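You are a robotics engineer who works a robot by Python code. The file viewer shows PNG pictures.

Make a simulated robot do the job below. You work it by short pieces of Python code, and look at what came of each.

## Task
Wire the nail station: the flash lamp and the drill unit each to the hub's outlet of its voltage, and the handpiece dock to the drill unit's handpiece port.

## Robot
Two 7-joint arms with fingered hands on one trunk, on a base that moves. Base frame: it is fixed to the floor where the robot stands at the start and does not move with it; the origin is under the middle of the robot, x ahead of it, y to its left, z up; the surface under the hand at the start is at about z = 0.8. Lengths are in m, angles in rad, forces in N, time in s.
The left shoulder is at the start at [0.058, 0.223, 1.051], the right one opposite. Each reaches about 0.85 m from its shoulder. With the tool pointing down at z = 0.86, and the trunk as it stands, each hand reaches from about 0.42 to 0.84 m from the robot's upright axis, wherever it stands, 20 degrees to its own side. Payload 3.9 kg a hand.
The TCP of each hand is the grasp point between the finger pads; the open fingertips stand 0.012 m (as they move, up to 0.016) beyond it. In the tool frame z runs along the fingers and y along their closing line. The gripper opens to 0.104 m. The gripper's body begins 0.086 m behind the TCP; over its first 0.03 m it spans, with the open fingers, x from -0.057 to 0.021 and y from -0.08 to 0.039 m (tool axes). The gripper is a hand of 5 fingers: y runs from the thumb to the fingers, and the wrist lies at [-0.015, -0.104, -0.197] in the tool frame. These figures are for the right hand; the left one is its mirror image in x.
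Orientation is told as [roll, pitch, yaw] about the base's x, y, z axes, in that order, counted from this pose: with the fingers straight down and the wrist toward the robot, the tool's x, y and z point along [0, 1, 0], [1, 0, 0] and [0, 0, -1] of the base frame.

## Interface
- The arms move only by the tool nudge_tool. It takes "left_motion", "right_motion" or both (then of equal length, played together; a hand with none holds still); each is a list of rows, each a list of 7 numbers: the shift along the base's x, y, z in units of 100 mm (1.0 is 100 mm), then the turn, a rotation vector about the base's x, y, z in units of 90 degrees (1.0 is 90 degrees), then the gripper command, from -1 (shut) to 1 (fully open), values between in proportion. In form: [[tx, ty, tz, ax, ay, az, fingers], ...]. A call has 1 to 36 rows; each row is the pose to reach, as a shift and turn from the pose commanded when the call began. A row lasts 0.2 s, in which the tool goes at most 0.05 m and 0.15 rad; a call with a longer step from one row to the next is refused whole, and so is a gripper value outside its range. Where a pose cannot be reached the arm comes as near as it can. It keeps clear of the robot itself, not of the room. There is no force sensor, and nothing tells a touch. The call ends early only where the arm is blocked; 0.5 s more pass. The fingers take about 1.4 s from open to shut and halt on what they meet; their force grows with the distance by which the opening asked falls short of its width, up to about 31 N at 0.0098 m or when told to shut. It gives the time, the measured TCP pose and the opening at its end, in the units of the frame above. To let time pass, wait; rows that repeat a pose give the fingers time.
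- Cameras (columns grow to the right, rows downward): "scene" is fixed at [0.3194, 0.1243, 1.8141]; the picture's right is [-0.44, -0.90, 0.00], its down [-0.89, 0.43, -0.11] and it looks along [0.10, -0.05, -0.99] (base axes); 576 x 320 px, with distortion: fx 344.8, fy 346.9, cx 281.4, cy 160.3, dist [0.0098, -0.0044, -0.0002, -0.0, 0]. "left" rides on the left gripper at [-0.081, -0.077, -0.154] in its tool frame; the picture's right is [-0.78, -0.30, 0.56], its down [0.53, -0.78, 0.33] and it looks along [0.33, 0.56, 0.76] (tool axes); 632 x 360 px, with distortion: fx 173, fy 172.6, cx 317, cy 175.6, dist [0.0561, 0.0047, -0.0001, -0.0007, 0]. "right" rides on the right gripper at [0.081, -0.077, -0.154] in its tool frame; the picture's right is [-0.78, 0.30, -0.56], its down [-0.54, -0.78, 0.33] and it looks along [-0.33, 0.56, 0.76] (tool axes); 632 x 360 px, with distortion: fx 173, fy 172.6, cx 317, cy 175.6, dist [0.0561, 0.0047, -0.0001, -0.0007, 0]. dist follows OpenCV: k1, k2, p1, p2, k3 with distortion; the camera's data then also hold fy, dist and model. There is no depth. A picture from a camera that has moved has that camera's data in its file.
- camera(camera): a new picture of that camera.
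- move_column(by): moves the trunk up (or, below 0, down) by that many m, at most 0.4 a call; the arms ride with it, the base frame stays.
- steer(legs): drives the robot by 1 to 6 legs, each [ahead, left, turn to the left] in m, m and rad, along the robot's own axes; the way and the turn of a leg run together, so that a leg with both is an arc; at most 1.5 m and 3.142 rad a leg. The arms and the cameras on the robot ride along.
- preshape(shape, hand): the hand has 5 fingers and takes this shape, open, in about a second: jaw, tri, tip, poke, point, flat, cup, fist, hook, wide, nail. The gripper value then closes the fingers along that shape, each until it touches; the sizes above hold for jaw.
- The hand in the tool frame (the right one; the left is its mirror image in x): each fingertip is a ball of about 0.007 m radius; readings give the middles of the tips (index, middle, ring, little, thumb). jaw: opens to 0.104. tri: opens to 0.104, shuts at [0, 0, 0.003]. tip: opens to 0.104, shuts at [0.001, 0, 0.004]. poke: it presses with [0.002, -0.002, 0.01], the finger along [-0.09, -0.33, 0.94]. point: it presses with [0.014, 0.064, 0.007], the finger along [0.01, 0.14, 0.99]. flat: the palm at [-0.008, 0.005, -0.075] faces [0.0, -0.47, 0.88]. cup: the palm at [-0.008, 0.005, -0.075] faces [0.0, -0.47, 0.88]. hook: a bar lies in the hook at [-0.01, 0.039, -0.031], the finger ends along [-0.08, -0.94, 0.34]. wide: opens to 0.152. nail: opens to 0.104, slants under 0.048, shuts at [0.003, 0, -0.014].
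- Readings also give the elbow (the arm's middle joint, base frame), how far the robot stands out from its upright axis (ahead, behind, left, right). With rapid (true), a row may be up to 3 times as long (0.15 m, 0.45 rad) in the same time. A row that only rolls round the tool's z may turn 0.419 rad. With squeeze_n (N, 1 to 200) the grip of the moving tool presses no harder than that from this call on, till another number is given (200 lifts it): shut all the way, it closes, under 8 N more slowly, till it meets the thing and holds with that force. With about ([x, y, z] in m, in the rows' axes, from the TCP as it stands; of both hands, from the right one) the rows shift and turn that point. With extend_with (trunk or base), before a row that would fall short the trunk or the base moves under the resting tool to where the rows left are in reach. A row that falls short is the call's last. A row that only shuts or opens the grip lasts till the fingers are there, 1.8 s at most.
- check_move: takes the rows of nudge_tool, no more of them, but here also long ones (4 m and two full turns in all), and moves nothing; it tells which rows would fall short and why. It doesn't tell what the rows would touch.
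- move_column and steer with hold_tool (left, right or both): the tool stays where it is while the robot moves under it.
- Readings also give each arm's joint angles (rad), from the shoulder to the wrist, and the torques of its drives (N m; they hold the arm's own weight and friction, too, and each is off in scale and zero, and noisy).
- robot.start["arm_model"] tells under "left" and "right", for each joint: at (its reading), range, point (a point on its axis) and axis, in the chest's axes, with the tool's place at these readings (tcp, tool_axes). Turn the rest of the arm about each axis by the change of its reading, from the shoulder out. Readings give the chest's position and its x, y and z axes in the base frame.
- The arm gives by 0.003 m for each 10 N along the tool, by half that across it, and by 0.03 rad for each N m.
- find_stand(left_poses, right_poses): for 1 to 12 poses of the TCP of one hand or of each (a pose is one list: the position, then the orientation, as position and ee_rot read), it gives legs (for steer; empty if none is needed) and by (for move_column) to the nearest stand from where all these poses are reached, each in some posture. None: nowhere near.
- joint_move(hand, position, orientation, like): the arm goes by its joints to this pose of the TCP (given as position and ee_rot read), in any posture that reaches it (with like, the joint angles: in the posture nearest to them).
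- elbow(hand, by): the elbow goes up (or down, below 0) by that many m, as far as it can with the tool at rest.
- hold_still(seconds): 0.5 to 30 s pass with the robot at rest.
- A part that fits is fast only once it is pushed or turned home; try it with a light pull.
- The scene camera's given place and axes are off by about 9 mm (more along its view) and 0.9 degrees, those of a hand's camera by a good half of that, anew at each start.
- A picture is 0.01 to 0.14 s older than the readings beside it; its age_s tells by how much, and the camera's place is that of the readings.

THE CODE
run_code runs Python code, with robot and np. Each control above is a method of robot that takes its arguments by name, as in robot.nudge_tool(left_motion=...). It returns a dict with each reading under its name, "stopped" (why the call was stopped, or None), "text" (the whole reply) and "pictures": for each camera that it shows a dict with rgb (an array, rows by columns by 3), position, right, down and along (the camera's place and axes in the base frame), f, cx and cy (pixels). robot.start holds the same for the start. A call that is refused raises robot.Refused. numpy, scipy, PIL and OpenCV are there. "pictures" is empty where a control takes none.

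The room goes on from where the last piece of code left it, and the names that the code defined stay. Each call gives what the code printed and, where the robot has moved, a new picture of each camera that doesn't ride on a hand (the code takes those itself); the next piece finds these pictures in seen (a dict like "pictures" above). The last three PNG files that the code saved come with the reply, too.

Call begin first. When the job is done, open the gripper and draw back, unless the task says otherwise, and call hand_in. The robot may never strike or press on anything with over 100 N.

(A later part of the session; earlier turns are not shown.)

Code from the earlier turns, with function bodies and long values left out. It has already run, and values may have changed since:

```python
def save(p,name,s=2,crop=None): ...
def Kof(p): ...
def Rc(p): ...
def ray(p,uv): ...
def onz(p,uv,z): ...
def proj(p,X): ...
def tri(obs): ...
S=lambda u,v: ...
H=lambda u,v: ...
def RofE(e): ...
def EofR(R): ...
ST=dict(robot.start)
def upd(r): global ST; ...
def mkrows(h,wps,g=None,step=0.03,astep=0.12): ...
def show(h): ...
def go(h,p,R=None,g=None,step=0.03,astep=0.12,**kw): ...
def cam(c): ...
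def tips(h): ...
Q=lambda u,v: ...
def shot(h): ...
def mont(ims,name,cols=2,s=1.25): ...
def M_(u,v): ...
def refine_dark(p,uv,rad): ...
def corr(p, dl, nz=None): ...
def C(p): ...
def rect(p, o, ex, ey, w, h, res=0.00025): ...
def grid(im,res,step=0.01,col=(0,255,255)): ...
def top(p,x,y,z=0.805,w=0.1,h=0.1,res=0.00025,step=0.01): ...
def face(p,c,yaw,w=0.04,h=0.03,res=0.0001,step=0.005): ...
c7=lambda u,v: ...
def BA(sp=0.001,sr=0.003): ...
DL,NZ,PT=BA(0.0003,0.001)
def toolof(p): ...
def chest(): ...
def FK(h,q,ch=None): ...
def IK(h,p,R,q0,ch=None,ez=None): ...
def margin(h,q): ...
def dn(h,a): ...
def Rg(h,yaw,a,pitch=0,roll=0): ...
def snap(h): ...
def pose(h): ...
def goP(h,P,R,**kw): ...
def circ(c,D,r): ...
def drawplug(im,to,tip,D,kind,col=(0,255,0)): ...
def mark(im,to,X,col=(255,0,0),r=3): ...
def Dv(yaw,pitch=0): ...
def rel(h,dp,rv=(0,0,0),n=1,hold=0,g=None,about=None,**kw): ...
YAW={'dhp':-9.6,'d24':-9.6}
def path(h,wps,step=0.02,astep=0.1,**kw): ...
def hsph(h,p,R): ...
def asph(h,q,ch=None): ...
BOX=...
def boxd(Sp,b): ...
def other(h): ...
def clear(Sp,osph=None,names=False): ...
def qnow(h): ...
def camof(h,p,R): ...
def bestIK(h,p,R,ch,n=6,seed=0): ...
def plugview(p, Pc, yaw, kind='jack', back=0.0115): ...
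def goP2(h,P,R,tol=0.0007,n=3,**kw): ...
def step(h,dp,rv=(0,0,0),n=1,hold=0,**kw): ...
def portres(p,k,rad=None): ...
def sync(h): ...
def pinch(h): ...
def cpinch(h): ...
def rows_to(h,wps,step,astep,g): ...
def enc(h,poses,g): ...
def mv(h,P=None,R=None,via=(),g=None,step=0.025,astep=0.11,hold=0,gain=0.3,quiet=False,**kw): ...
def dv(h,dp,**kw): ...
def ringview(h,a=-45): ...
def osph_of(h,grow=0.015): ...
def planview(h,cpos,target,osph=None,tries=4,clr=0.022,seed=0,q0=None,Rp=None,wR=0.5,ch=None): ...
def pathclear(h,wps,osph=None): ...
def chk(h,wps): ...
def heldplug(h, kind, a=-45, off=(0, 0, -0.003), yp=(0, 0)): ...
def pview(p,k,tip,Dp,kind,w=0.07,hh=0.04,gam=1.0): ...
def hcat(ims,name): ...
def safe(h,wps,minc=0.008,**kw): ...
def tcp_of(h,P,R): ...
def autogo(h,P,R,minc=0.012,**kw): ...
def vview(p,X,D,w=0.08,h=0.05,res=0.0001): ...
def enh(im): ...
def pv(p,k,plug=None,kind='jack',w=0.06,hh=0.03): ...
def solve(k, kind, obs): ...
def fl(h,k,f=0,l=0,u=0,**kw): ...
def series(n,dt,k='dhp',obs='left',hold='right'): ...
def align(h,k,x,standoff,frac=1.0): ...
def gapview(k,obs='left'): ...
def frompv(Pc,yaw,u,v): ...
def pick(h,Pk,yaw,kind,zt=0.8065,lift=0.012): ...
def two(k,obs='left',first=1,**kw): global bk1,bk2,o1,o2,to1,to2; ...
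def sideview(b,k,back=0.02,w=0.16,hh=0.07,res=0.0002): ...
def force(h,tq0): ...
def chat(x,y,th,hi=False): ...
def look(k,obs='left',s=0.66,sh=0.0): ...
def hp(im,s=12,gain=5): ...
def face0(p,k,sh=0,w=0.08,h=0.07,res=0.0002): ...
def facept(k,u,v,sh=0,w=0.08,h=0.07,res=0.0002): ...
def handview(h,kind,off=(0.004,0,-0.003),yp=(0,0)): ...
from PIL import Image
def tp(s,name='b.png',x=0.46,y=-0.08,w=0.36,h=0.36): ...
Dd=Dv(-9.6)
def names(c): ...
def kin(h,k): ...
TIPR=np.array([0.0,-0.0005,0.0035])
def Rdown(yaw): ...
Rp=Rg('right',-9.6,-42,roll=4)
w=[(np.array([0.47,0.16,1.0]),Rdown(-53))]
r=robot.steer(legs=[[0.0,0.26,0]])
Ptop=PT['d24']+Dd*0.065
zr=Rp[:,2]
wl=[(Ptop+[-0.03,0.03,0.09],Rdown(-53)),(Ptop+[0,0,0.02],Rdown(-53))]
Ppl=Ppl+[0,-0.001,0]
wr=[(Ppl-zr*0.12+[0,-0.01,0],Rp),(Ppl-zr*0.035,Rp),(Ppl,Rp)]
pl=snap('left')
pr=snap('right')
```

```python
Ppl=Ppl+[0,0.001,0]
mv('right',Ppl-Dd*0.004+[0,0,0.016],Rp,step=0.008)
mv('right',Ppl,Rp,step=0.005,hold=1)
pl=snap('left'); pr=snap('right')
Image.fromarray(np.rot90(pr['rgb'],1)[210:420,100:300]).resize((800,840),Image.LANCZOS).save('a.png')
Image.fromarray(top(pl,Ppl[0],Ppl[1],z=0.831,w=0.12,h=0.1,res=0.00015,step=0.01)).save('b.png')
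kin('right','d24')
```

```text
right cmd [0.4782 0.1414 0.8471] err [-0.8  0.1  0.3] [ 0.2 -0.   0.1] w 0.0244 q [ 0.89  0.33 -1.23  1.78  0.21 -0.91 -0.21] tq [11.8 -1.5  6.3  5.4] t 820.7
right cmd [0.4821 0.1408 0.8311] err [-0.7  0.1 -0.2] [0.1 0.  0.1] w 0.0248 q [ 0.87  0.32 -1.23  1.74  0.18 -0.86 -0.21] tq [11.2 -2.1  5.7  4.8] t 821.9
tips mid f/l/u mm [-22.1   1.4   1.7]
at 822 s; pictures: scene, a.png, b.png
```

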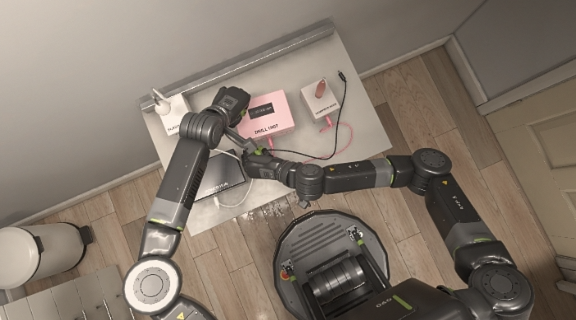

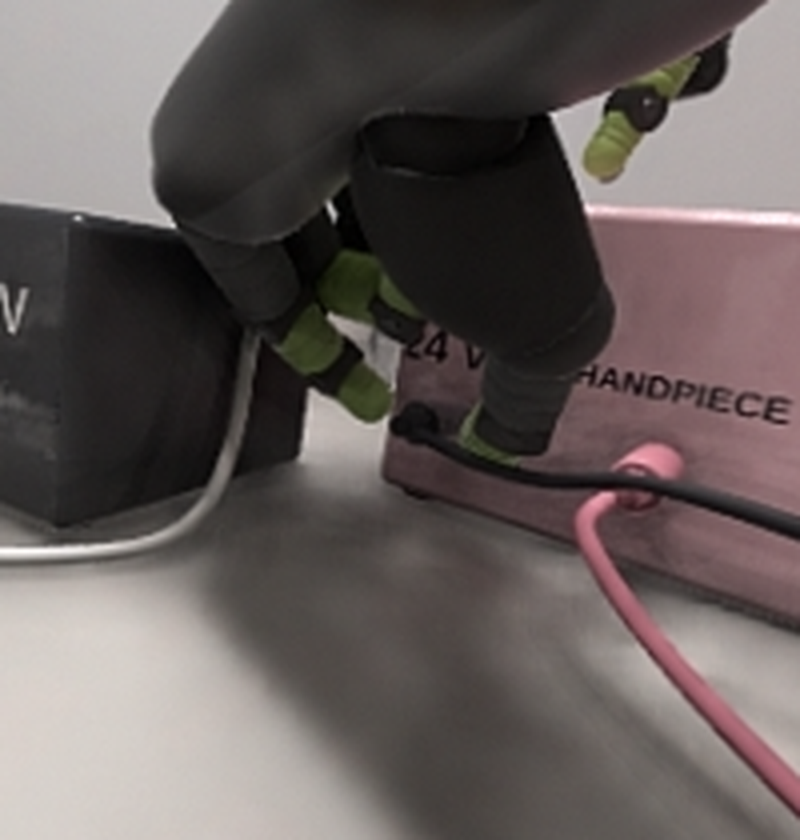

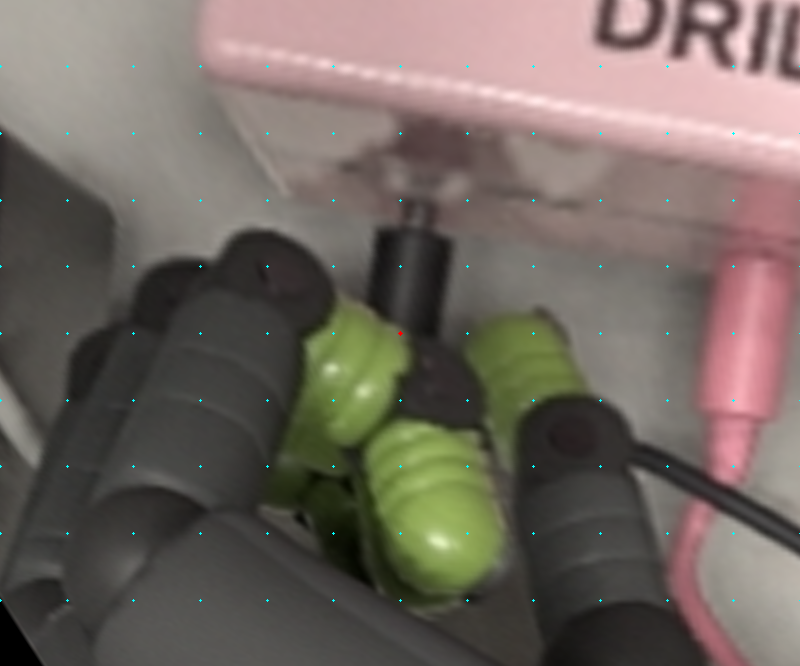

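```python
fl('right','d24',0.5,-1.2,0)
mv('left',Ptop+[0,0,0.007],Rdown(-53),step=0.006)
tqL=np.array(ST['left_joint torques'])
for dz in (0.004,0.001,-0.002,-0.005):
    mv('left',Ptop+[0,0,dz],Rdown(-53),step=0.003,gain=0)
    F=force('left',tqL); print(dz,F,pinch('left'),ST['left_fingertips'][0])
    if abs(F[2])>14: break
```

```text
right cmd [0.4822 0.1395 0.831 ] err [ 0.1 -0.6  1.3] [ 0.1 -0.   0.1] w 0.022 q [ 0.87  0.33 -1.23  1.74  0.19 -0.86 -0.22] tq [12.2 -1.   6.1  5.4] t 822.5
left cmd [0.5674 0.1263 0.896 ] err [-1.2 -2.1  0.2] [0.1 0.  0.1] w 0.0001 q [ 1.7   0.36 -1.88  1.15  1.91 -0.71 -0.26] tq [24.6 -0.6  7.1 -0.2] t 824.2
left cmd [0.5674 0.1263 0.893 ] err [-0.4 -1.8  0.4] [-0.3  0.2 -0.1] w 0.0001 q [ 1.69  0.36 -1.87  1.13  1.92 -0.71 -0.28] tq [23.5 -0.4  7.4  0. ] t 825.0
0.004 [ 0.1 -0.4 -1.3] [0.567  0.1245 0.8934] [-0.0019, 0.0011, 0.0025]
left cmd [0.5674 0.1263 0.89  ] err [-0.5 -1.3  3.9] [-0.4  0.1  0. ] w 0.0001 q [ 1.68  0.36 -1.87  1.14  1.92 -0.71 -0.28] tq [21.  -1.   6.  -0.3] t 825.7
0.001 [ 1.8 -1.4 -6.1] [0.5669 0.125  0.8939] [-0.0022, -0.0002, 0.0029]
left cmd [0.5674 0.1263 0.887 ] err [-0.1 -2.   6.3] [-0.6 -0.1 -0. ] w 0.0001 q [ 1.68  0.36 -1.87  1.14  1.92 -0.7  -0.28] tq [17.9 -1.2  3.2  0.4] t 826.5
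-0.002 [  0.7  -1.1 -11.4] [0.5673 0.1243 0.8933] [-0.0018, -0.0003, 0.0036]
left cmd [0.5674 0.1263 0.884 ] err [ 0.1 -0.8  8.1] [-0.6 -0.3  0. ] w 0.0001 q [ 1.68  0.36 -1.86  1.13  1.92 -0.7  -0.29] tq [14.9 -0.5  1.   0.2] t 827.2
-0.005 [  0.9   0.2 -16.6] [0.5675 0.1255 0.8921] [-0.0028, -0.002, 0.002]
at 827 s; pictures: scene
```

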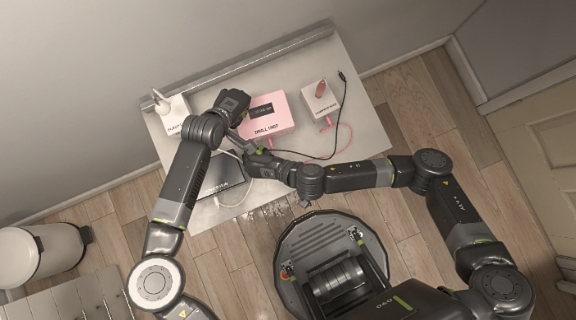

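```python
def tv(k,obs='left',w=0.05,h=0.05):
    p=snap(obs); c=PT[k]-Dv(YAW[k])*0.008
    return top(p,c[0],c[1],z=0.830,w=w,h=h,res=0.000125,step=0.005)
mv('right',g=-1,hold=2,squeeze_n=22,gain=0); tips('right')
tqR=np.array(ST['right_joint torques'])
ims=[tv('d24')]
for i in range(3):
    fl('right','d24',2.5,0,-0.2,gain=0); print('F',force('right',tqR),force('left',tqL)); ims.append(tv('d24'))
Image.fromarray(np.hstack(ims)).save('a.png')
tips('right')
```

```text
right cmd [0.4822 0.1395 0.831 ] err [-0.6  0.5  0.7] [ 0.2 -0.   0.1] w 0.0058 q [ 0.87  0.33 -1.23  1.74  0.19 -0.86 -0.22] tq [12.  -2.   6.3  5.1] t 829.0
right tip 0.0058 [[0.0021, 0.0105, 0.0044], [-0.0087, -0.0044, -0.0535], [-0.0237, -0.0073, -0.0605], [-0.0363, -0.0077, -0.0671], [-0.0011, -0.0111, 0.0032]]
right cmd [0.4847 0.1391 0.8308] err [-0.7  0.8  0.5] [0.1 0.1 0.2] w 0.0052 q [ 0.87  0.33 -1.23  1.73  0.19 -0.85 -0.22] tq [13.3 -0.5  7.2  4.1] t 830.0
F [ 3.1 -1.1  0.2] [  0.2   0.2 -10.7]
right cmd [0.4871 0.1387 0.8306] err [-3.9  0.9 -0.3] [0.1 0.2 0.3] w 0.0053 q [ 0.87  0.33 -1.23  1.72  0.2  -0.85 -0.22] tq [14.3 -0.8  7.9  3.5] t 830.5
F [ 6.8  0.5 -0.2] [  1.4  -0.5 -11.6]
right cmd [0.4896 0.1383 0.8304] err [-5.5  1.5  0.8] [0.2 0.1 0.3] w 0.0053 q [ 0.88  0.32 -1.23  1.72  0.21 -0.84 -0.22] tq [15.1  0.8  8.5  3.1] t 831.2
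F [ 6.9 -2.1  1.1] [ -0.    0.1 -10. ]
right tip 0.0053 [[0.002, 0.009, 0.005], [-0.0076, -0.0025, -0.0601], [-0.0248, -0.0039, -0.0655], [-0.0372, -0.0058, -0.0708], [0.0006, -0.0108, 0.0032]]
at 831 s; pictures: scene, a.png
```

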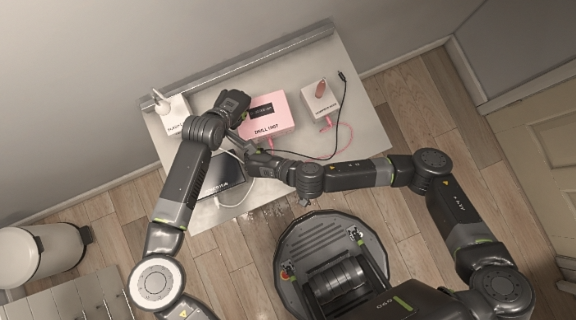

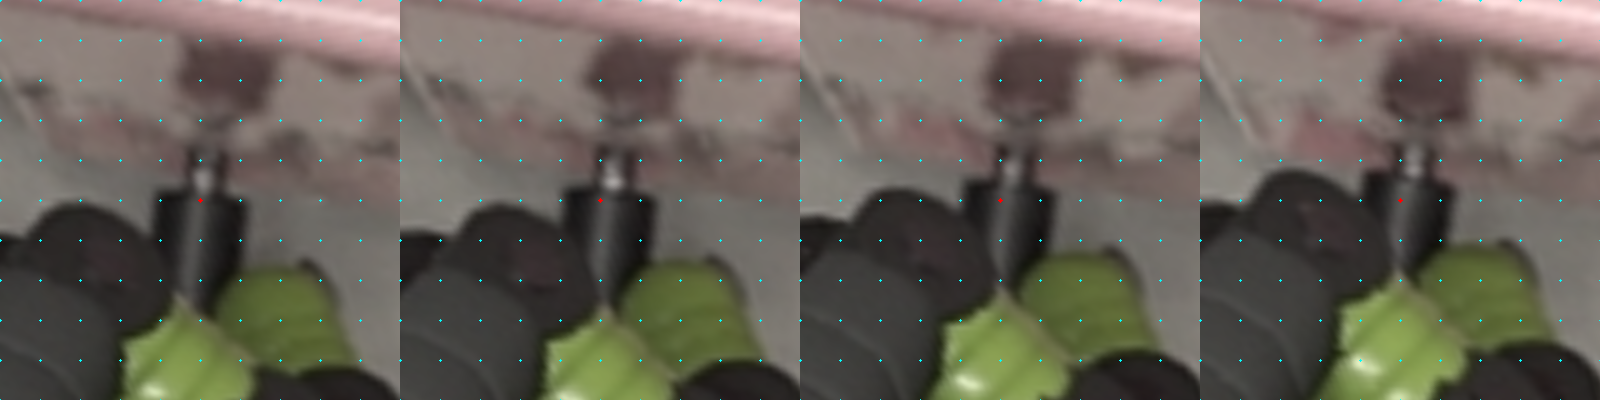

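```python
mv('left',Ptop+[0,0,-0.008],Rdown(-53),step=0.003,gain=0); print(force('left',tqL),ST['left_fingertips'][0])
ims=[]
for i in range(3):
    fl('right','d24',2.5,0,0,gain=0); print('F',force('right',tqR),force('left',tqL)); ims.append(tv('d24'))
Image.fromarray(np.hstack(ims)).save('a.png')
tips('right')
```

```text
left cmd [0.5674 0.1263 0.881 ] err [-0.4 -2.9  7.7] [-0.5 -0.1 -0. ] w 0.0001 q [ 1.67  0.36 -1.86  1.12  1.92 -0.7  -0.29] tq [15.9 -0.7  1.8  0.1] t 831.6
[  2.1  -0.7 -15.4] [-0.0038, -0.0091, -0.0014]
right cmd [0.492  0.1379 0.8304] err [-3.5  1.2  0.1] [0.3 0.1 0.3] w 0.0053 q [ 0.88  0.32 -1.23  1.71  0.21 -0.83 -0.23] tq [14.3  0.1  7.9  2.6] t 832.2
F [ 8.7  0.3 -1.5] [  0.8  -0.1 -14.9]
right cmd [0.4945 0.1374 0.8304] err [-5.2  2.   2. ] [0.3 0.1 0.3] w 0.0053 q [ 0.88  0.32 -1.23  1.7   0.22 -0.83 -0.23] tq [14.9  1.4  8.4  1.9] t 832.7
F [ 9.9 -1.5 -1.2] [  1.   -0.3 -15.5]
right cmd [0.497  0.137  0.8304] err [-6.6  2.6  1.9] [0.3 0.1 0.5] w 0.0051 q [ 0.89  0.32 -1.23  1.7   0.22 -0.83 -0.23] tq [16.2  1.2  9.4  0.8] t 833.2
F [15.6  1.2 -2.3] [  0.2  -0.4 -14.9]
right tip 0.0051 [[0.002, 0.0091, 0.0035], [-0.0076, -0.0025, -0.0601], [-0.0248, -0.0039, -0.0655], [-0.0372, -0.0058, -0.0708], [0.0006, -0.0108, 0.0032]]
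at 833 s; pictures: scene, a.png
```

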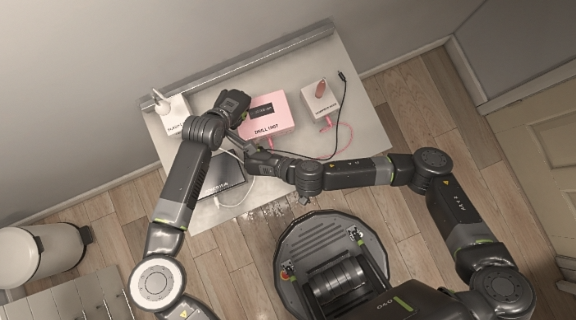

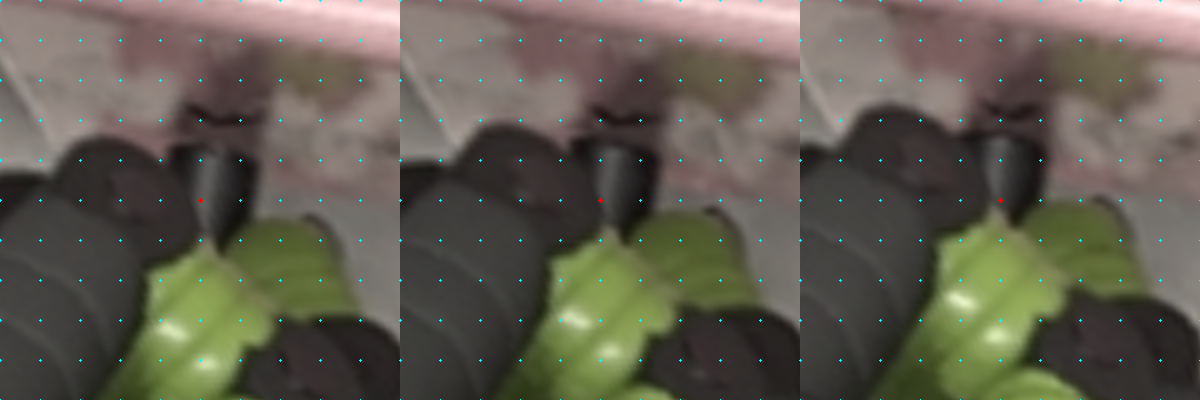

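```python
fl('right','d24',-6.0,1.0,0.8,gain=0); print(force('right',tqR))
mv('right',g=-0.55,hold=3,gain=0); tips('right')
Pn=cpinch('right')
mv('right',Pn-Dd*0.004+[0,0,0.018],Rp,step=0.006)
mv('right',Pn-zr*0.07,Rp,step=0.015)
mv('left',Ptop+[0,0,0.02],Rdown(-53),step=0.008)
pl=snap('left')
Image.fromarray(top(pl,Ppl[0]+0.005,Ppl[1]-0.02,z=0.831,w=0.12,h=0.08,res=0.0001,step=0.01)).save('b.png')
pr=snap('right')
Image.fromarray(np.rot90(pr['rgb'],1)).resize((720,1264),Image.LANCZOS).save('a.png')
```

```text
right cmd [0.4912 0.139  0.8312] err [-1.9  0.1  1.4] [0.2 0.1 0.2] w 0.0049 q [ 0.88  0.32 -1.23  1.71  0.21 -0.84 -0.23] tq [13.5 -0.8  7.4  3.7] t 834.5
[ 5.3  0.3 -0.7]
right cmd [0.4912 0.139  0.8312] err [ 0.3 -0.5  0.6] [ 0.1 -0.   0.1] w 0.0249 q [ 0.88  0.32 -1.23  1.7   0.21 -0.83 -0.23] tq [12.1 -1.6  6.1  5.2] t 836.5
right tip 0.0249 [[0.0007, 0.019, 0.0041], [-0.0077, -0.0043, -0.0482], [-0.0243, -0.0073, -0.0548], [-0.0363, -0.0081, -0.0619], [0.0003, -0.0205, 0.0029]]
right cmd [0.4873 0.1397 0.8492] err [-0.  -0.5 -0.8] [0.2 0.  0.1] w 0.0249 q [ 0.9   0.33 -1.22  1.74  0.23 -0.88 -0.23] tq [12.7 -2.   6.2  4.7] t 838.0
right cmd [0.4394 0.1445 0.8779] err [-0.3 -0.8  0.4] [-0.2  0.  -0.3] w 0.0249 q [ 0.88  0.33 -1.22  1.94  0.19 -1.08 -0.19] tq [11.6 -2.   6.2  4.6] t 839.5
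left cmd [0.5674 0.1263 0.909 ] err [0.4 0.2 0.9] [-0.3  0.1 -0.1] w 0.0001 q [ 1.7   0.37 -1.85  1.14  1.91 -0.74 -0.26] tq [23.6 -0.8  7.8 -0.7] t 840.7
at 841 s; pictures: scene, b.png, a.png
```

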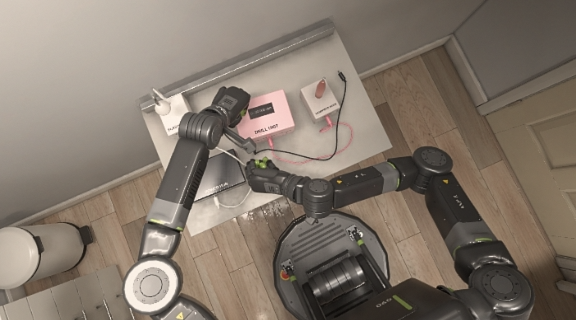

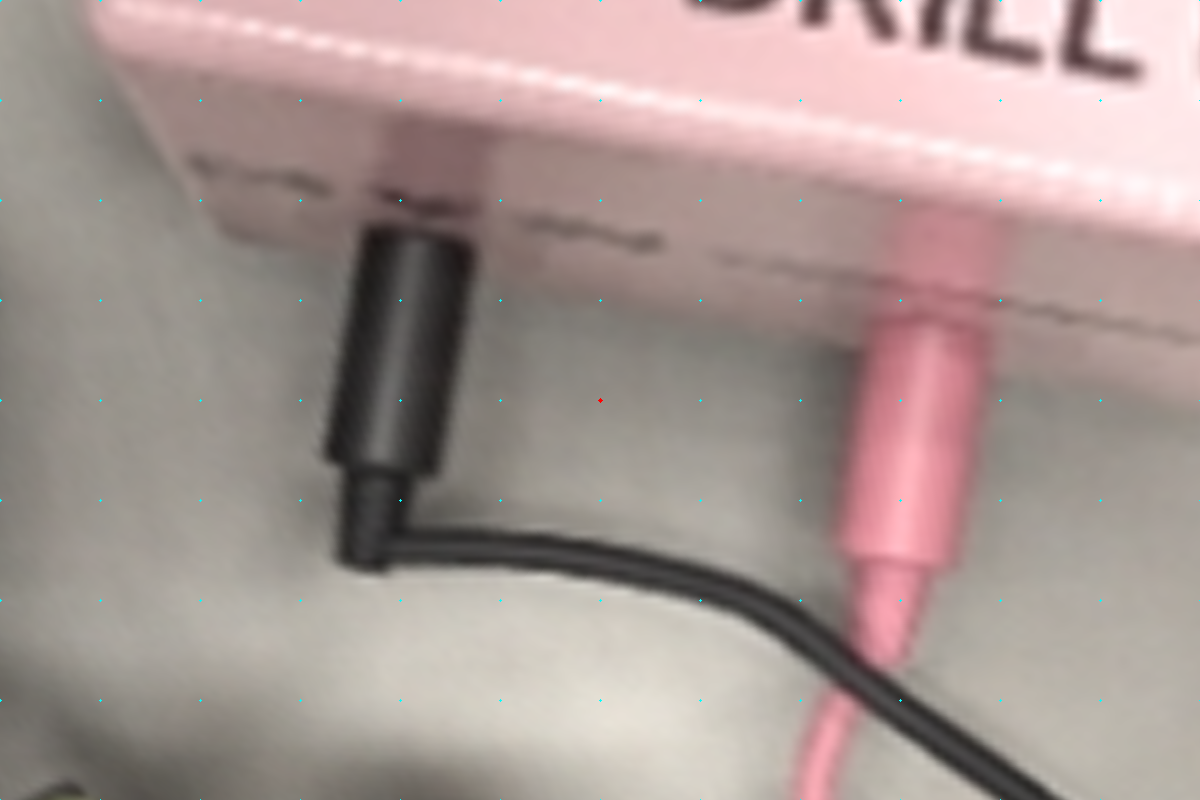

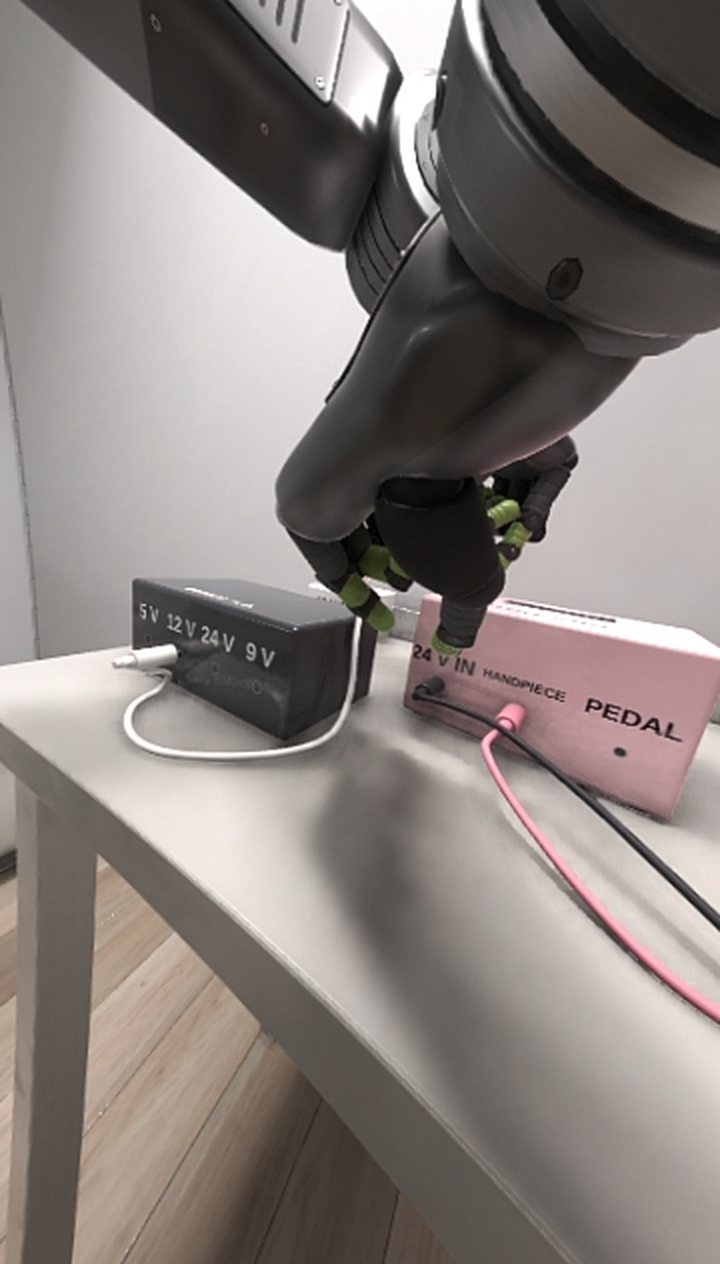

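```python
BOX['plugK2']=([0.485,0.141,0.829],[0.02,0.008,0.008],-9.6)
Dh=Dv(YAW['h12']); Lh=np.array([-Dh[1],Dh[0],0])
Rp=Rg('right',YAW['h12'],-42,roll=0); zr=Rp[:,2]
Ppl=PT['h12']-Dh*0.0215+[0,0,0.001]
Ptop=PT['h12']+Dh*0.062; Ptop[2]=0.869
wl=[(np.array([0.53,0.2,0.96]),Rdown(-53)),(Ptop+[0,0,0.06],Rdown(-53)),(Ptop+[0,0,0.02],Rdown(-53))]
print(chk('left',wl),pathclear('left',wl,osph_of('right')))
wr=[(np.array([0.38,0.15,0.93]),Rp),(Ppl-zr*0.09+[0,0,0.02],Rp),(Ppl-zr*0.035,Rp),(Ppl,Rp),(Ppl+Dh*0.012,Rp)]
print(chk('right',wr),pathclear('right',wr))
for (bx,by) in [(-0.05,0.08),(-0.12,0.08),(-0.12,0.16),(-0.12,0.22)]:
    ch=chat(bx,by,0,hi=True)
    b=bestIK('right',Ppl-Rp@TIPR,Rp,ch,n=4); b2=bestIK('left',Ptop+[0,0,0.01],Rdown(-53),ch,n=4)
    print(bx,by,b[0],b2[0],clear(asph('right',b[0][1],ch),asph('left',b2[0][1],ch),True))
```

```text
every row is in reach
path clearance {'drill': (0.026, 0), 'hub': (0.018, 0), 'wcord2': (0.027, 1)}
True 0.018
every row is in reach
path clearance {'hub': (0.002, 0), 'wcord': (0.019, 1), 'plugW': (-0.016, 0), 'table': (0.02, 0)}
True -0.016
-0.05 0.08 (0.32, array([ 1.07, -0.08, -1.57,  1.58,  0.13, -1.08,  0.08]), array([ 0.26, -0.1 ,  0.97])) (0.88, array([ 1.47,  0.96, -1.55,  1.63,  1.67, -0.84, -0.33]), array([0.18, 0.56, 1.11])) {'table': (0.02, 0), 'hub': (0.012, 0), 'plugW': (-0.016, 0)}
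-0.12 0.08 (0.3, array([ 1.17, -0.1 , -1.57,  1.36,  0.26, -0.87,  0.03]), array([ 0.2 , -0.09,  1.  ])) (0.96, array([ 1.52,  0.77, -1.61,  1.28,  1.85, -0.87, -0.55]), array([0.16, 0.52, 1.12])) {'table': (0.023, 0), 'hub': (0.015, 0), 'plugW': (-0.013, 0)}
-0.12 0.16 (0.55, array([ 1.17,  0.15, -1.57,  1.61,  0.26, -0.88,  0.03]), array([ 0.2 , -0.09,  1.  ])) (0.85, array([ 1.58,  0.63, -1.71,  1.31,  1.78, -0.78, -0.34]), array([0.18, 0.56, 1.13])) {'table': (0.021, 0), 'hub': (0.011, 0), 'plugW': (-0.015, 0)}
-0.12 0.22 (0.72, array([ 1.24,  0.32, -1.66,  1.76,  0.26, -0.83,  0.12]), array([ 0.2 , -0.09,  1.02])) (0.81, array([ 1.6 ,  0.5 , -1.75,  1.3 ,  1.72, -0.74, -0.19]), array([0.2 , 0.58, 1.13])) {'table': (0.019, 0), 'hub': (0.017, 0), 'plugW': (-0.017, 0)}
at 841 s; pictures: scene
```

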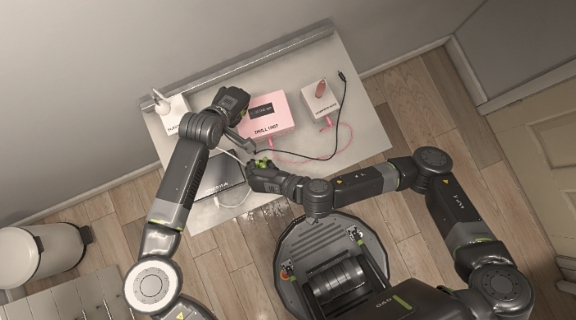

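```python
mv('right',*wr[0],step=0.02)
for w_ in wl: mv('left',*w_,step=0.02)
pl=snap('left')
Image.fromarray(pl['rgb']).resize((1580,900),Image.LANCZOS).save('a.png')
Image.fromarray(top(pl,Ppl[0],Ppl[1],z=0.830,w=0.16,h=0.12,res=0.00015,step=0.01)).save('b.png')
print(Ppl)
```

```text
right cmd [0.38 0.15 0.93] err [ 1.5 -0.6  1.2] [ 0.  -0.2  0.1] w 0.0249 q [ 0.97  0.32 -1.23  2.16  0.31 -1.31 -0.21] tq [11.  -1.3  6.1  3.7] t 842.0
left cmd [0.53 0.2  0.96] err [-0.5 -1.4  0.1] [-0.4  0.1 -0.1] w 0.0001 q [ 1.83  0.62 -1.87  1.4   1.93 -0.79 -0.26] tq [22.4 -1.3  8.6 -0.5] t 843.6
left cmd [0.4783 0.2933 0.929 ] err [ 0.9  1.  -0.1] [ 0.1 -0.  -0. ] w 0.0001 q [ 1.85  0.91 -1.95  1.63  1.92 -0.76 -0.37] tq [19.  -2.1  8.8 -0.5] t 846.0
left cmd [0.4783 0.2933 0.889 ] err [-0.9  0.7 -1.5] [ 0.1 -0.   0. ] w 0.0001 q [ 1.77  0.91 -1.95  1.62  1.88 -0.68 -0.38] tq [19.2 -1.   8.3  0.6] t 846.8
[0.3951 0.2998 0.83  ]
at 847 s; pictures: scene, a.png, b.png
```

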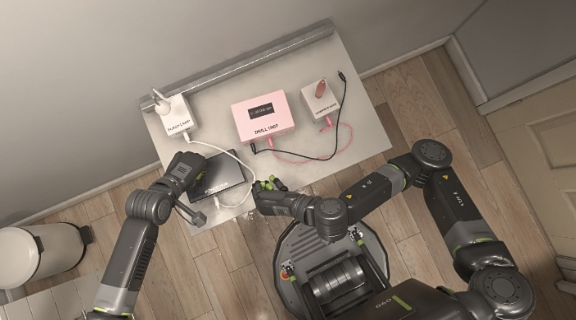

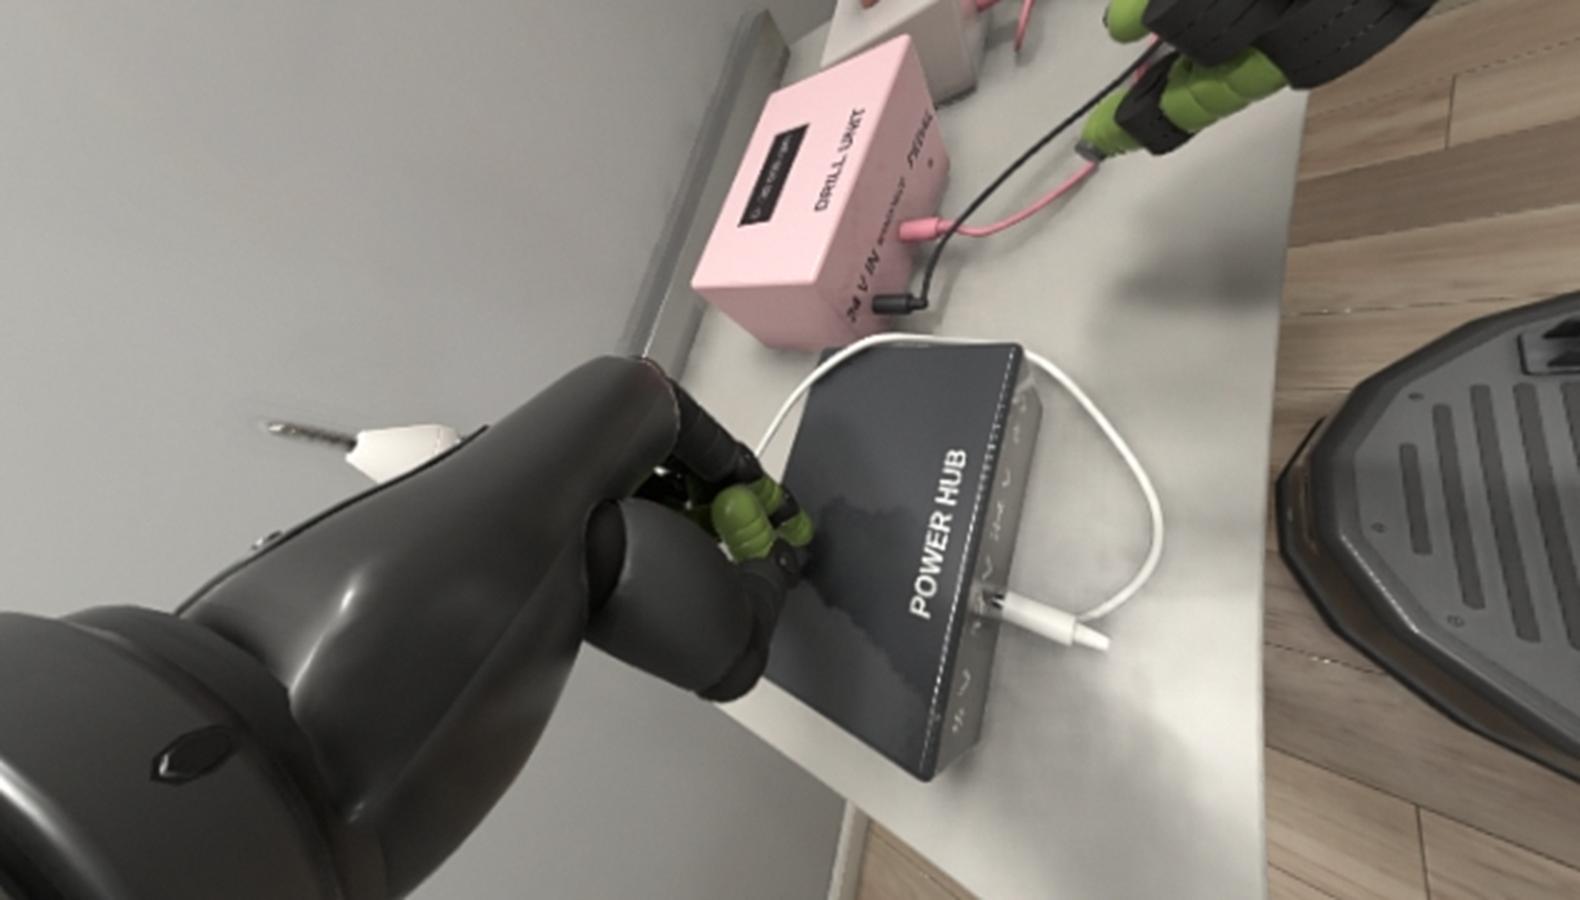

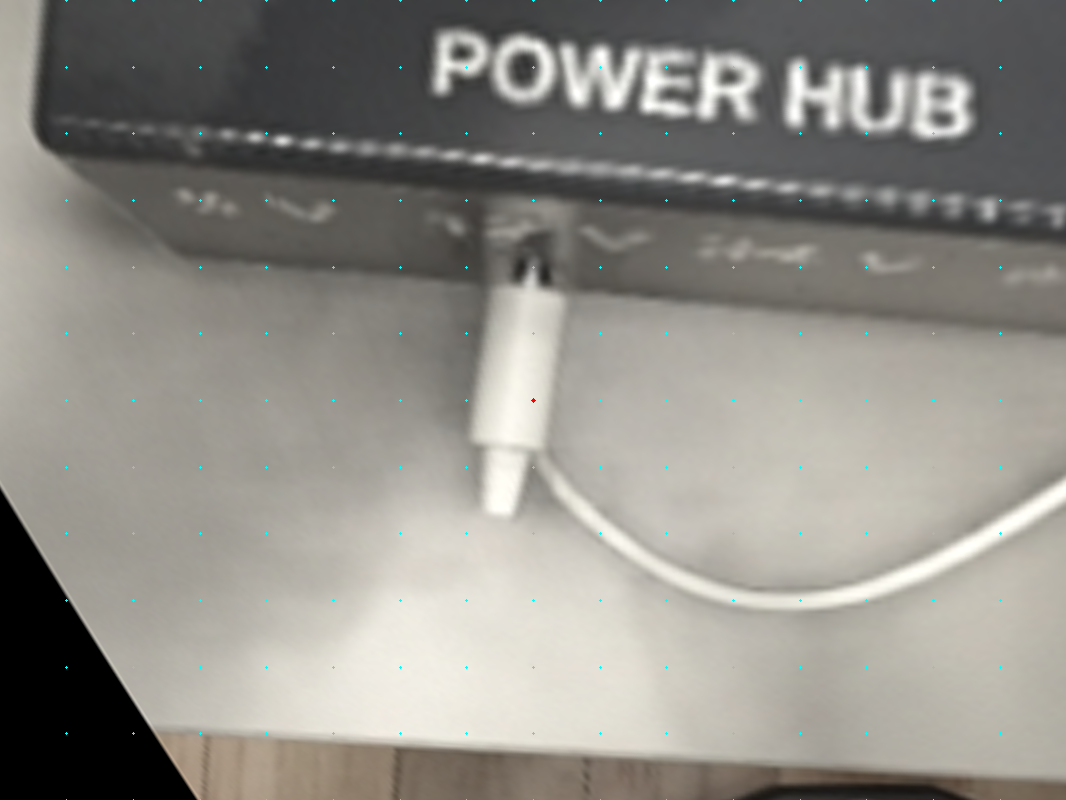

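```python
for k in ('h12','h24','h9','h5'): YAW[k]=-5.4
Dh=Dv(-5.4); Lh=np.array([-Dh[1],Dh[0],0])
Rp=Rg('right',-6,-42,roll=0); zr=Rp[:,2]
Ppl=np.array([0.3955,0.3017,0.830])
wr=[(Ppl-zr*0.09+[0,-0.03,0.02],Rp),(Ppl-zr*0.04,Rp),(Ppl-Dh*0.004+[0,0,0.016],Rp),(Ppl,Rp)]
print(chk('right',wr),pathclear('right',wr,osph_of('left')))
```

```text
every row is in reach
path clearance {'plugW': (-0.016, 0), 'hub': (0.014, 0), 'other': (0.03, 3), 'table': (0.02, 0)}
True -0.016
at 847 s; pictures: scene
```

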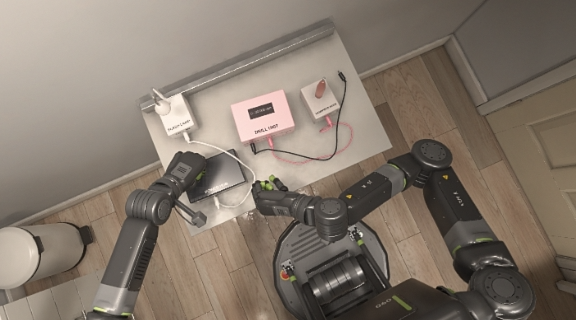

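```python
mv('right',*wr[0],step=0.025); mv('right',*wr[1],step=0.012); mv('right',*wr[2],step=0.008)
i1=top(snap('left'),Ppl[0],Ppl[1],z=0.831,w=0.1,h=0.1,res=0.00015,step=0.01)
mv('right',*wr[3],step=0.005,hold=1)
pl=snap('left'); pr=snap('right')
Image.fromarray(np.rot90(pr['rgb'],1)[210:420,100:300]).resize((800,840),Image.LANCZOS).save('a.png')
Image.fromarray(np.hstack([i1,top(pl,Ppl[0],Ppl[1],z=0.831,w=0.1,h=0.1,res=0.00015,step=0.01)])).save('b.png')
kin('right','h12')
```

```text
right cmd [0.329  0.2787 0.9102] err [-1.4  0.5 -0.1] [-0.4  0.3 -0.1] w 0.0249 q [ 1.01 -0.09 -1.44  1.89  0.12 -1.44 -0.  ] tq [ 9.6 -4.8  6.   4.6] t 848.5
right cmd [0.3659 0.3048 0.8568] err [-1.1  0.6 -2.1] [-0.1  0.  -0.1] w 0.0249 q [ 1.03 -0.11 -1.54  1.65  0.09 -1.21  0.07] tq [10.4 -5.   6.2  4.8] t 850.2
right cmd [0.3915 0.3021 0.846 ] err [-0.5 -1.1  0.1] [-0.1  0.  -0.1] w 0.0249 q [ 1.03 -0.1  -1.52  1.59  0.11 -1.13  0.05] tq [11.5 -4.8  6.5  4.7] t 851.6
right cmd [0.3955 0.3017 0.83  ] err [ 0.9  0.7 -0. ] [-0.1  0.  -0.1] w 0.0249 q [ 1.01 -0.09 -1.54  1.55  0.09 -1.08  0.06] tq [10.9 -4.9  6.1  4.6] t 852.7
tips mid f/l/u mm [-22.1   3.5   2.3]
at 853 s; pictures: scene, a.png, b.png
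```

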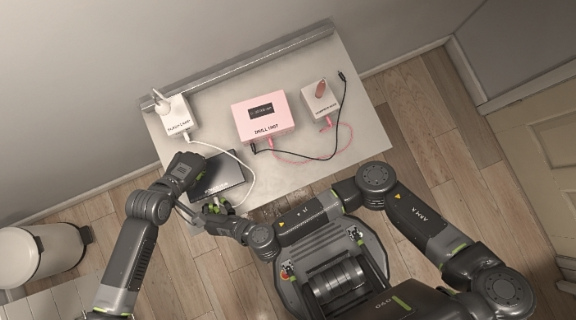

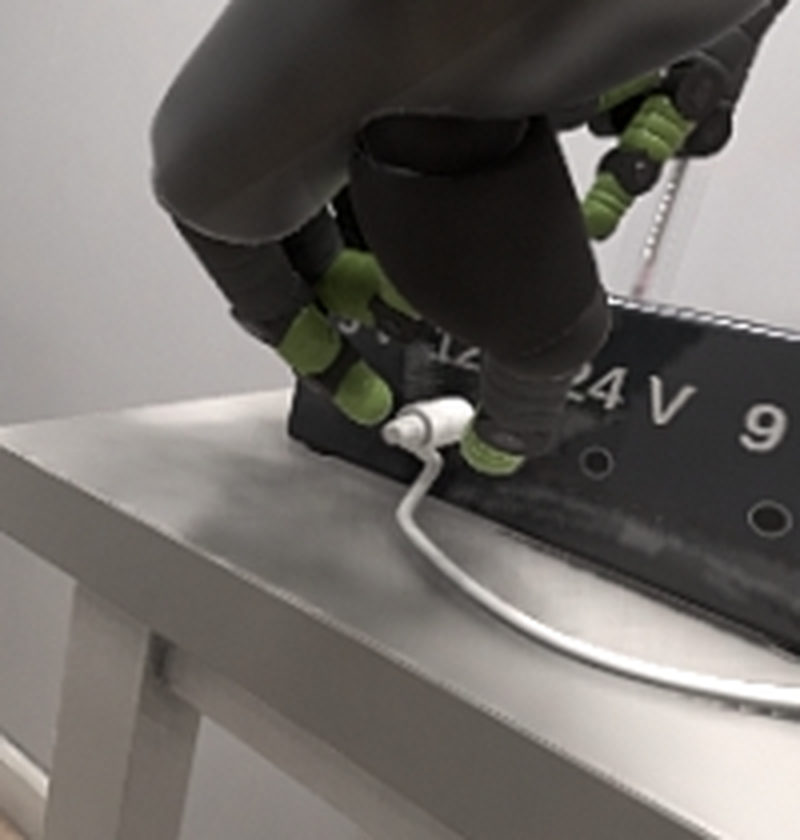

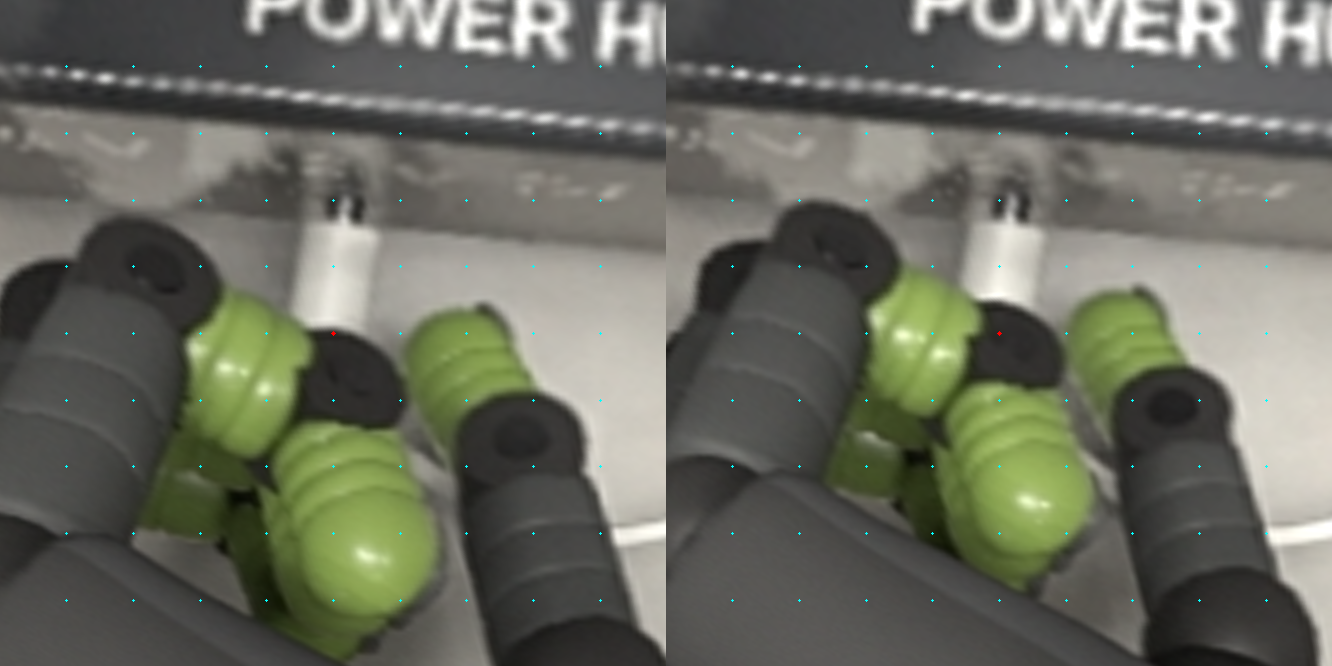

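```python
fl('right','h12',0.5,-1.2,-0.5)
def presstop(Ptop,Rl,want=14,zs=(0.003,0.0,-0.003,-0.006,-0.009)):
    global tqL
    mv('left',Ptop+[0,0,0.009],Rl,step=0.006,quiet=True)
    tqL=np.array(ST['left_joint torques'])
    for dz in zs:
        mv('left',Ptop+[0,0,dz],Rl,step=0.003,gain=0,quiet=True)
        F=force('left',tqL); print(dz,F,pinch('left'),ST['left_fingertips'][0])
        if -F[2]>want: break
presstop(Ptop,Rdown(-53))
mv('right',g=-1,hold=2,squeeze_n=22,gain=0); tips('right')
tqR=np.array(ST['right_joint torques'])
ims=[tv('h12')]
for i in range(3):
    fl('right','h12',2.7,0,-0.2,gain=0); print('F',force('right',tqR),force('left',tqL)); ims.append(tv('h12'))
Image.fromarray(np.hstack(ims)).save('a.png')
```

```text
right cmd [0.3962 0.3007 0.8295] err [0.7 0.4 0.5] [ 0. -0. -0.] w 0.0249 q [ 1.01 -0.09 -1.54  1.55  0.08 -1.08  0.06] tq [10.7 -4.9  6.2  4.7] t 853.1
0.003 [-1.3 -0.8 -3.1] [0.4792 0.2931 0.8727] [-0.0024, -0.0003, 0.003]
0.0 [-0.5 -0.1 -9.4] [0.4798 0.2923 0.8734] [-0.0017, -0.0015, 0.0023]
-0.003 [  0.6   0.2 -13.6] [0.4802 0.2918 0.873 ] [-0.0029, -0.0021, 0.0017]
-0.006 [ -0.6   1.3 -17.9] [0.4807 0.29   0.8726] [-0.0029, -0.0021, 0.0017]
right cmd [0.3962 0.3007 0.8295] err [0.2 0.4 0.8] [ 0.1 -0.1  0.1] w 0.009 q [ 1.01 -0.09 -1.54  1.54  0.09 -1.08  0.05] tq [12.3 -3.9  6.9  3.8] t 859.2
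right tip 0.009 [[0.003, 0.01, 0.0026], [-0.0076, -0.0023, -0.0595], [-0.0252, -0.0055, -0.0655], [-0.0368, -0.0062, -0.071], [0.001, -0.0092, 0.0032]]
right cmd [0.3988 0.3004 0.8293] err [-3.3  0.3  1.5] [ 0.1 -0.   0.2] w 0.0077 q [ 1.02 -0.09 -1.53  1.54  0.09 -1.07  0.05] tq [13.7 -2.4  7.7  2.5] t 859.7
F [ 3.9 -0.  -0.1] [  0.   -1.3 -18.6]
right cmd [0.4015 0.3002 0.8291] err [-4.1  0.9  2.6] [ 0.  -0.1  0.3] w 0.0076 q [ 1.02 -0.09 -1.53  1.54  0.09 -1.06  0.05] tq [13.5 -0.9  8.   1.2] t 860.2
F [ 6.8  0.1 -1.9] [  0.2  -1.8 -18.7]
right cmd [0.4042 0.2999 0.8289] err [-6.   1.8  2.1] [0.2 0.3 0.5] w 0.0076 q [ 1.02 -0.09 -1.53  1.54  0.1  -1.06  0.05] tq [15.9  0.5  9.3  0.1] t 860.8
F [11.3 -0.1 -0.4] [ -1.1  -2.  -17.6]
at 861 s; pictures: scene, a.png
```

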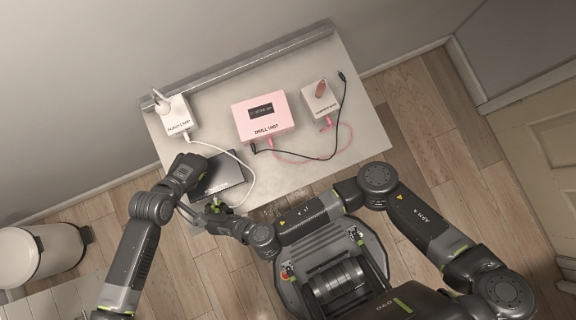

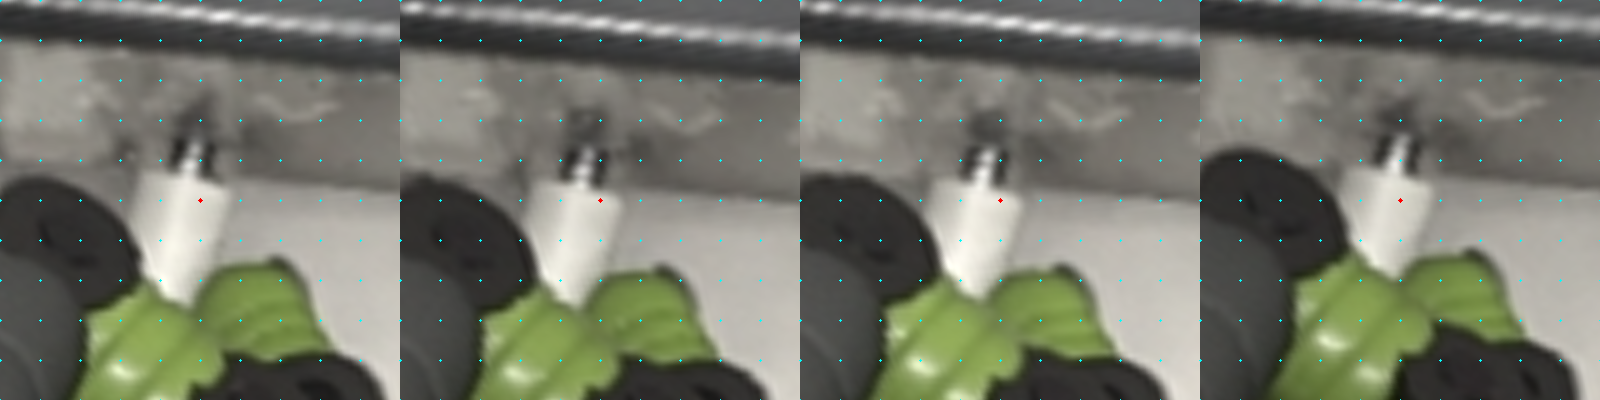

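```python
ims=[]
fl('right','h12',0,-2.5,-0.5,gain=0); print('F',force('right',tqR),force('left',tqL)); ims.append(tv('h12'))
for i in range(2):
    fl('right','h12',2.5,0,0,gain=0); print('F',force('right',tqR),force('left',tqL)); ims.append(tv('h12'))
Image.fromarray(np.hstack(ims)).save('a.png'); tips('right')
```

```text
right cmd [0.404  0.2974 0.8284] err [-6.9  4.3  2.7] [0.3 0.3 0.5] w 0.0078 q [ 1.02 -0.08 -1.53  1.54  0.1  -1.06  0.05] tq [14.8  1.5  8.9  0.1] t 861.4
F [ 9.2 -3.3 -0.6] [  0.1  -2.1 -18. ]
right cmd [0.4065 0.2972 0.8284] err [-8.4  3.6  3.2] [0.3 0.3 0.6] w 0.0082 q [ 1.02 -0.08 -1.53  1.54  0.1  -1.05  0.04] tq [15.6  1.5  9.2 -0.8] t 862.0
F [12.7 -0.5 -1.9] [  0.9  -2.6 -18.9]
right cmd [0.409  0.2969 0.8284] err [-10.8   4.3   1.9] [0.3 0.4 0.6] w 0.0083 q [ 1.02 -0.08 -1.53  1.54  0.11 -1.05  0.04] tq [16.8  3.2  9.9 -2.4] t 862.5
F [17.3 -0.1 -2.8] [  0.2  -2.7 -18.7]
right tip 0.0083 [[0.0025, 0.0097, 0.003], [-0.0076, -0.0023, -0.0595], [-0.0249, -0.0046, -0.0655], [-0.0368, -0.0062, -0.071], [0.0028, -0.0094, 0.0025]]
at 863 s; pictures: scene, a.png
```

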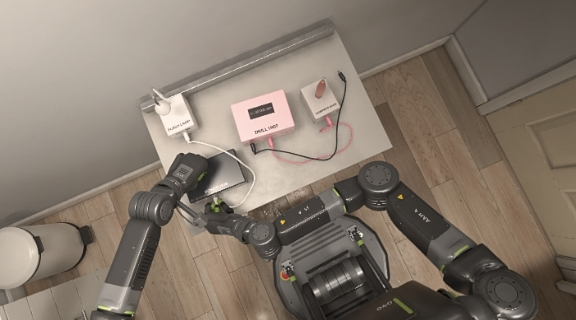

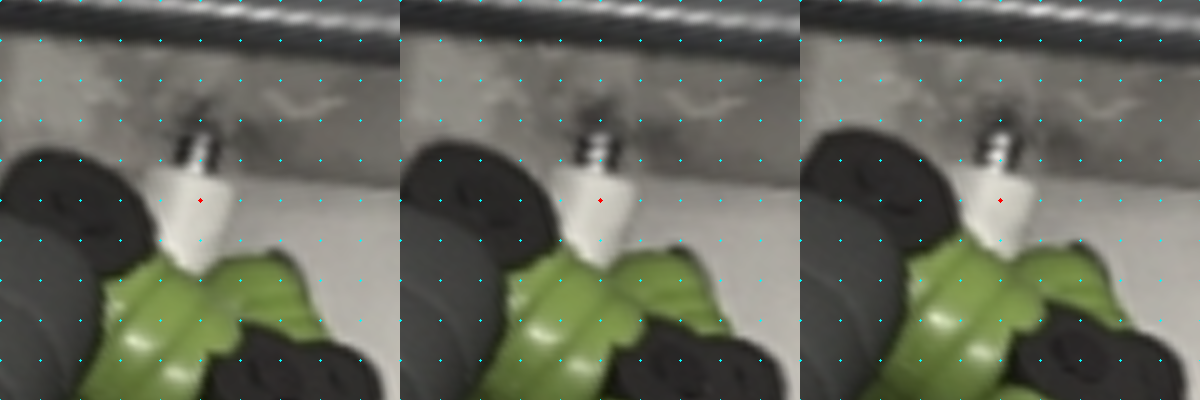

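```python
ims=[]
for (l_,u_) in [(-0.8,2.0),(0,1.5),(-1.5,-1.0)]:
    fl('right','h12',0,l_,u_,gain=0); print('F',force('right',tqR),force('left',tqL)); ims.append(tv('h12'))
Image.fromarray(np.hstack(ims)).save('a.png'); tips('right')
pr=snap('right')
Image.fromarray(np.rot90(pr['rgb'],1)[260:370,160:270]).resize((880,880),Image.LANCZOS).save('b.png')
```

```text
right cmd [0.4089 0.2961 0.8304] err [-9.7  4.3  3.5] [0.4 0.4 0.6] w 0.0083 q [ 1.02 -0.08 -1.52  1.54  0.11 -1.05  0.04] tq [16.8  3.   9.9 -1.4] t 863.0
F [14.1 -2.9 -0.3] [ -1.5  -2.  -17.3]
right cmd [0.4089 0.2961 0.8319] err [-8.9  4.   2.1] [0.3 0.3 0.6] w 0.0083 q [ 1.04 -0.08 -1.54  1.54  0.12 -1.05  0.06] tq [17.   2.5 10.1 -1.2] t 863.7
F [14.  -2.4  0.5] [ -1.3  -2.2 -18.1]
right cmd [0.4087 0.2946 0.8309] err [-6.2  3.4  2.2] [0.3 0.2 0.5] w 0.0083 q [ 1.04 -0.07 -1.54  1.54  0.12 -1.05  0.06] tq [15.4  1.2  9.2 -0.1] t 864.3
F [10.4 -2.3 -0.1] [ -1.2  -1.8 -17.5]
right tip 0.0083 [[0.0025, 0.0097, 0.003], [-0.0076, -0.0023, -0.0595], [-0.0249, -0.0046, -0.0655], [-0.0368, -0.0062, -0.071], [0.001, -0.0086, 0.0024]]
at 864 s; pictures: scene, a.png, b.png
```

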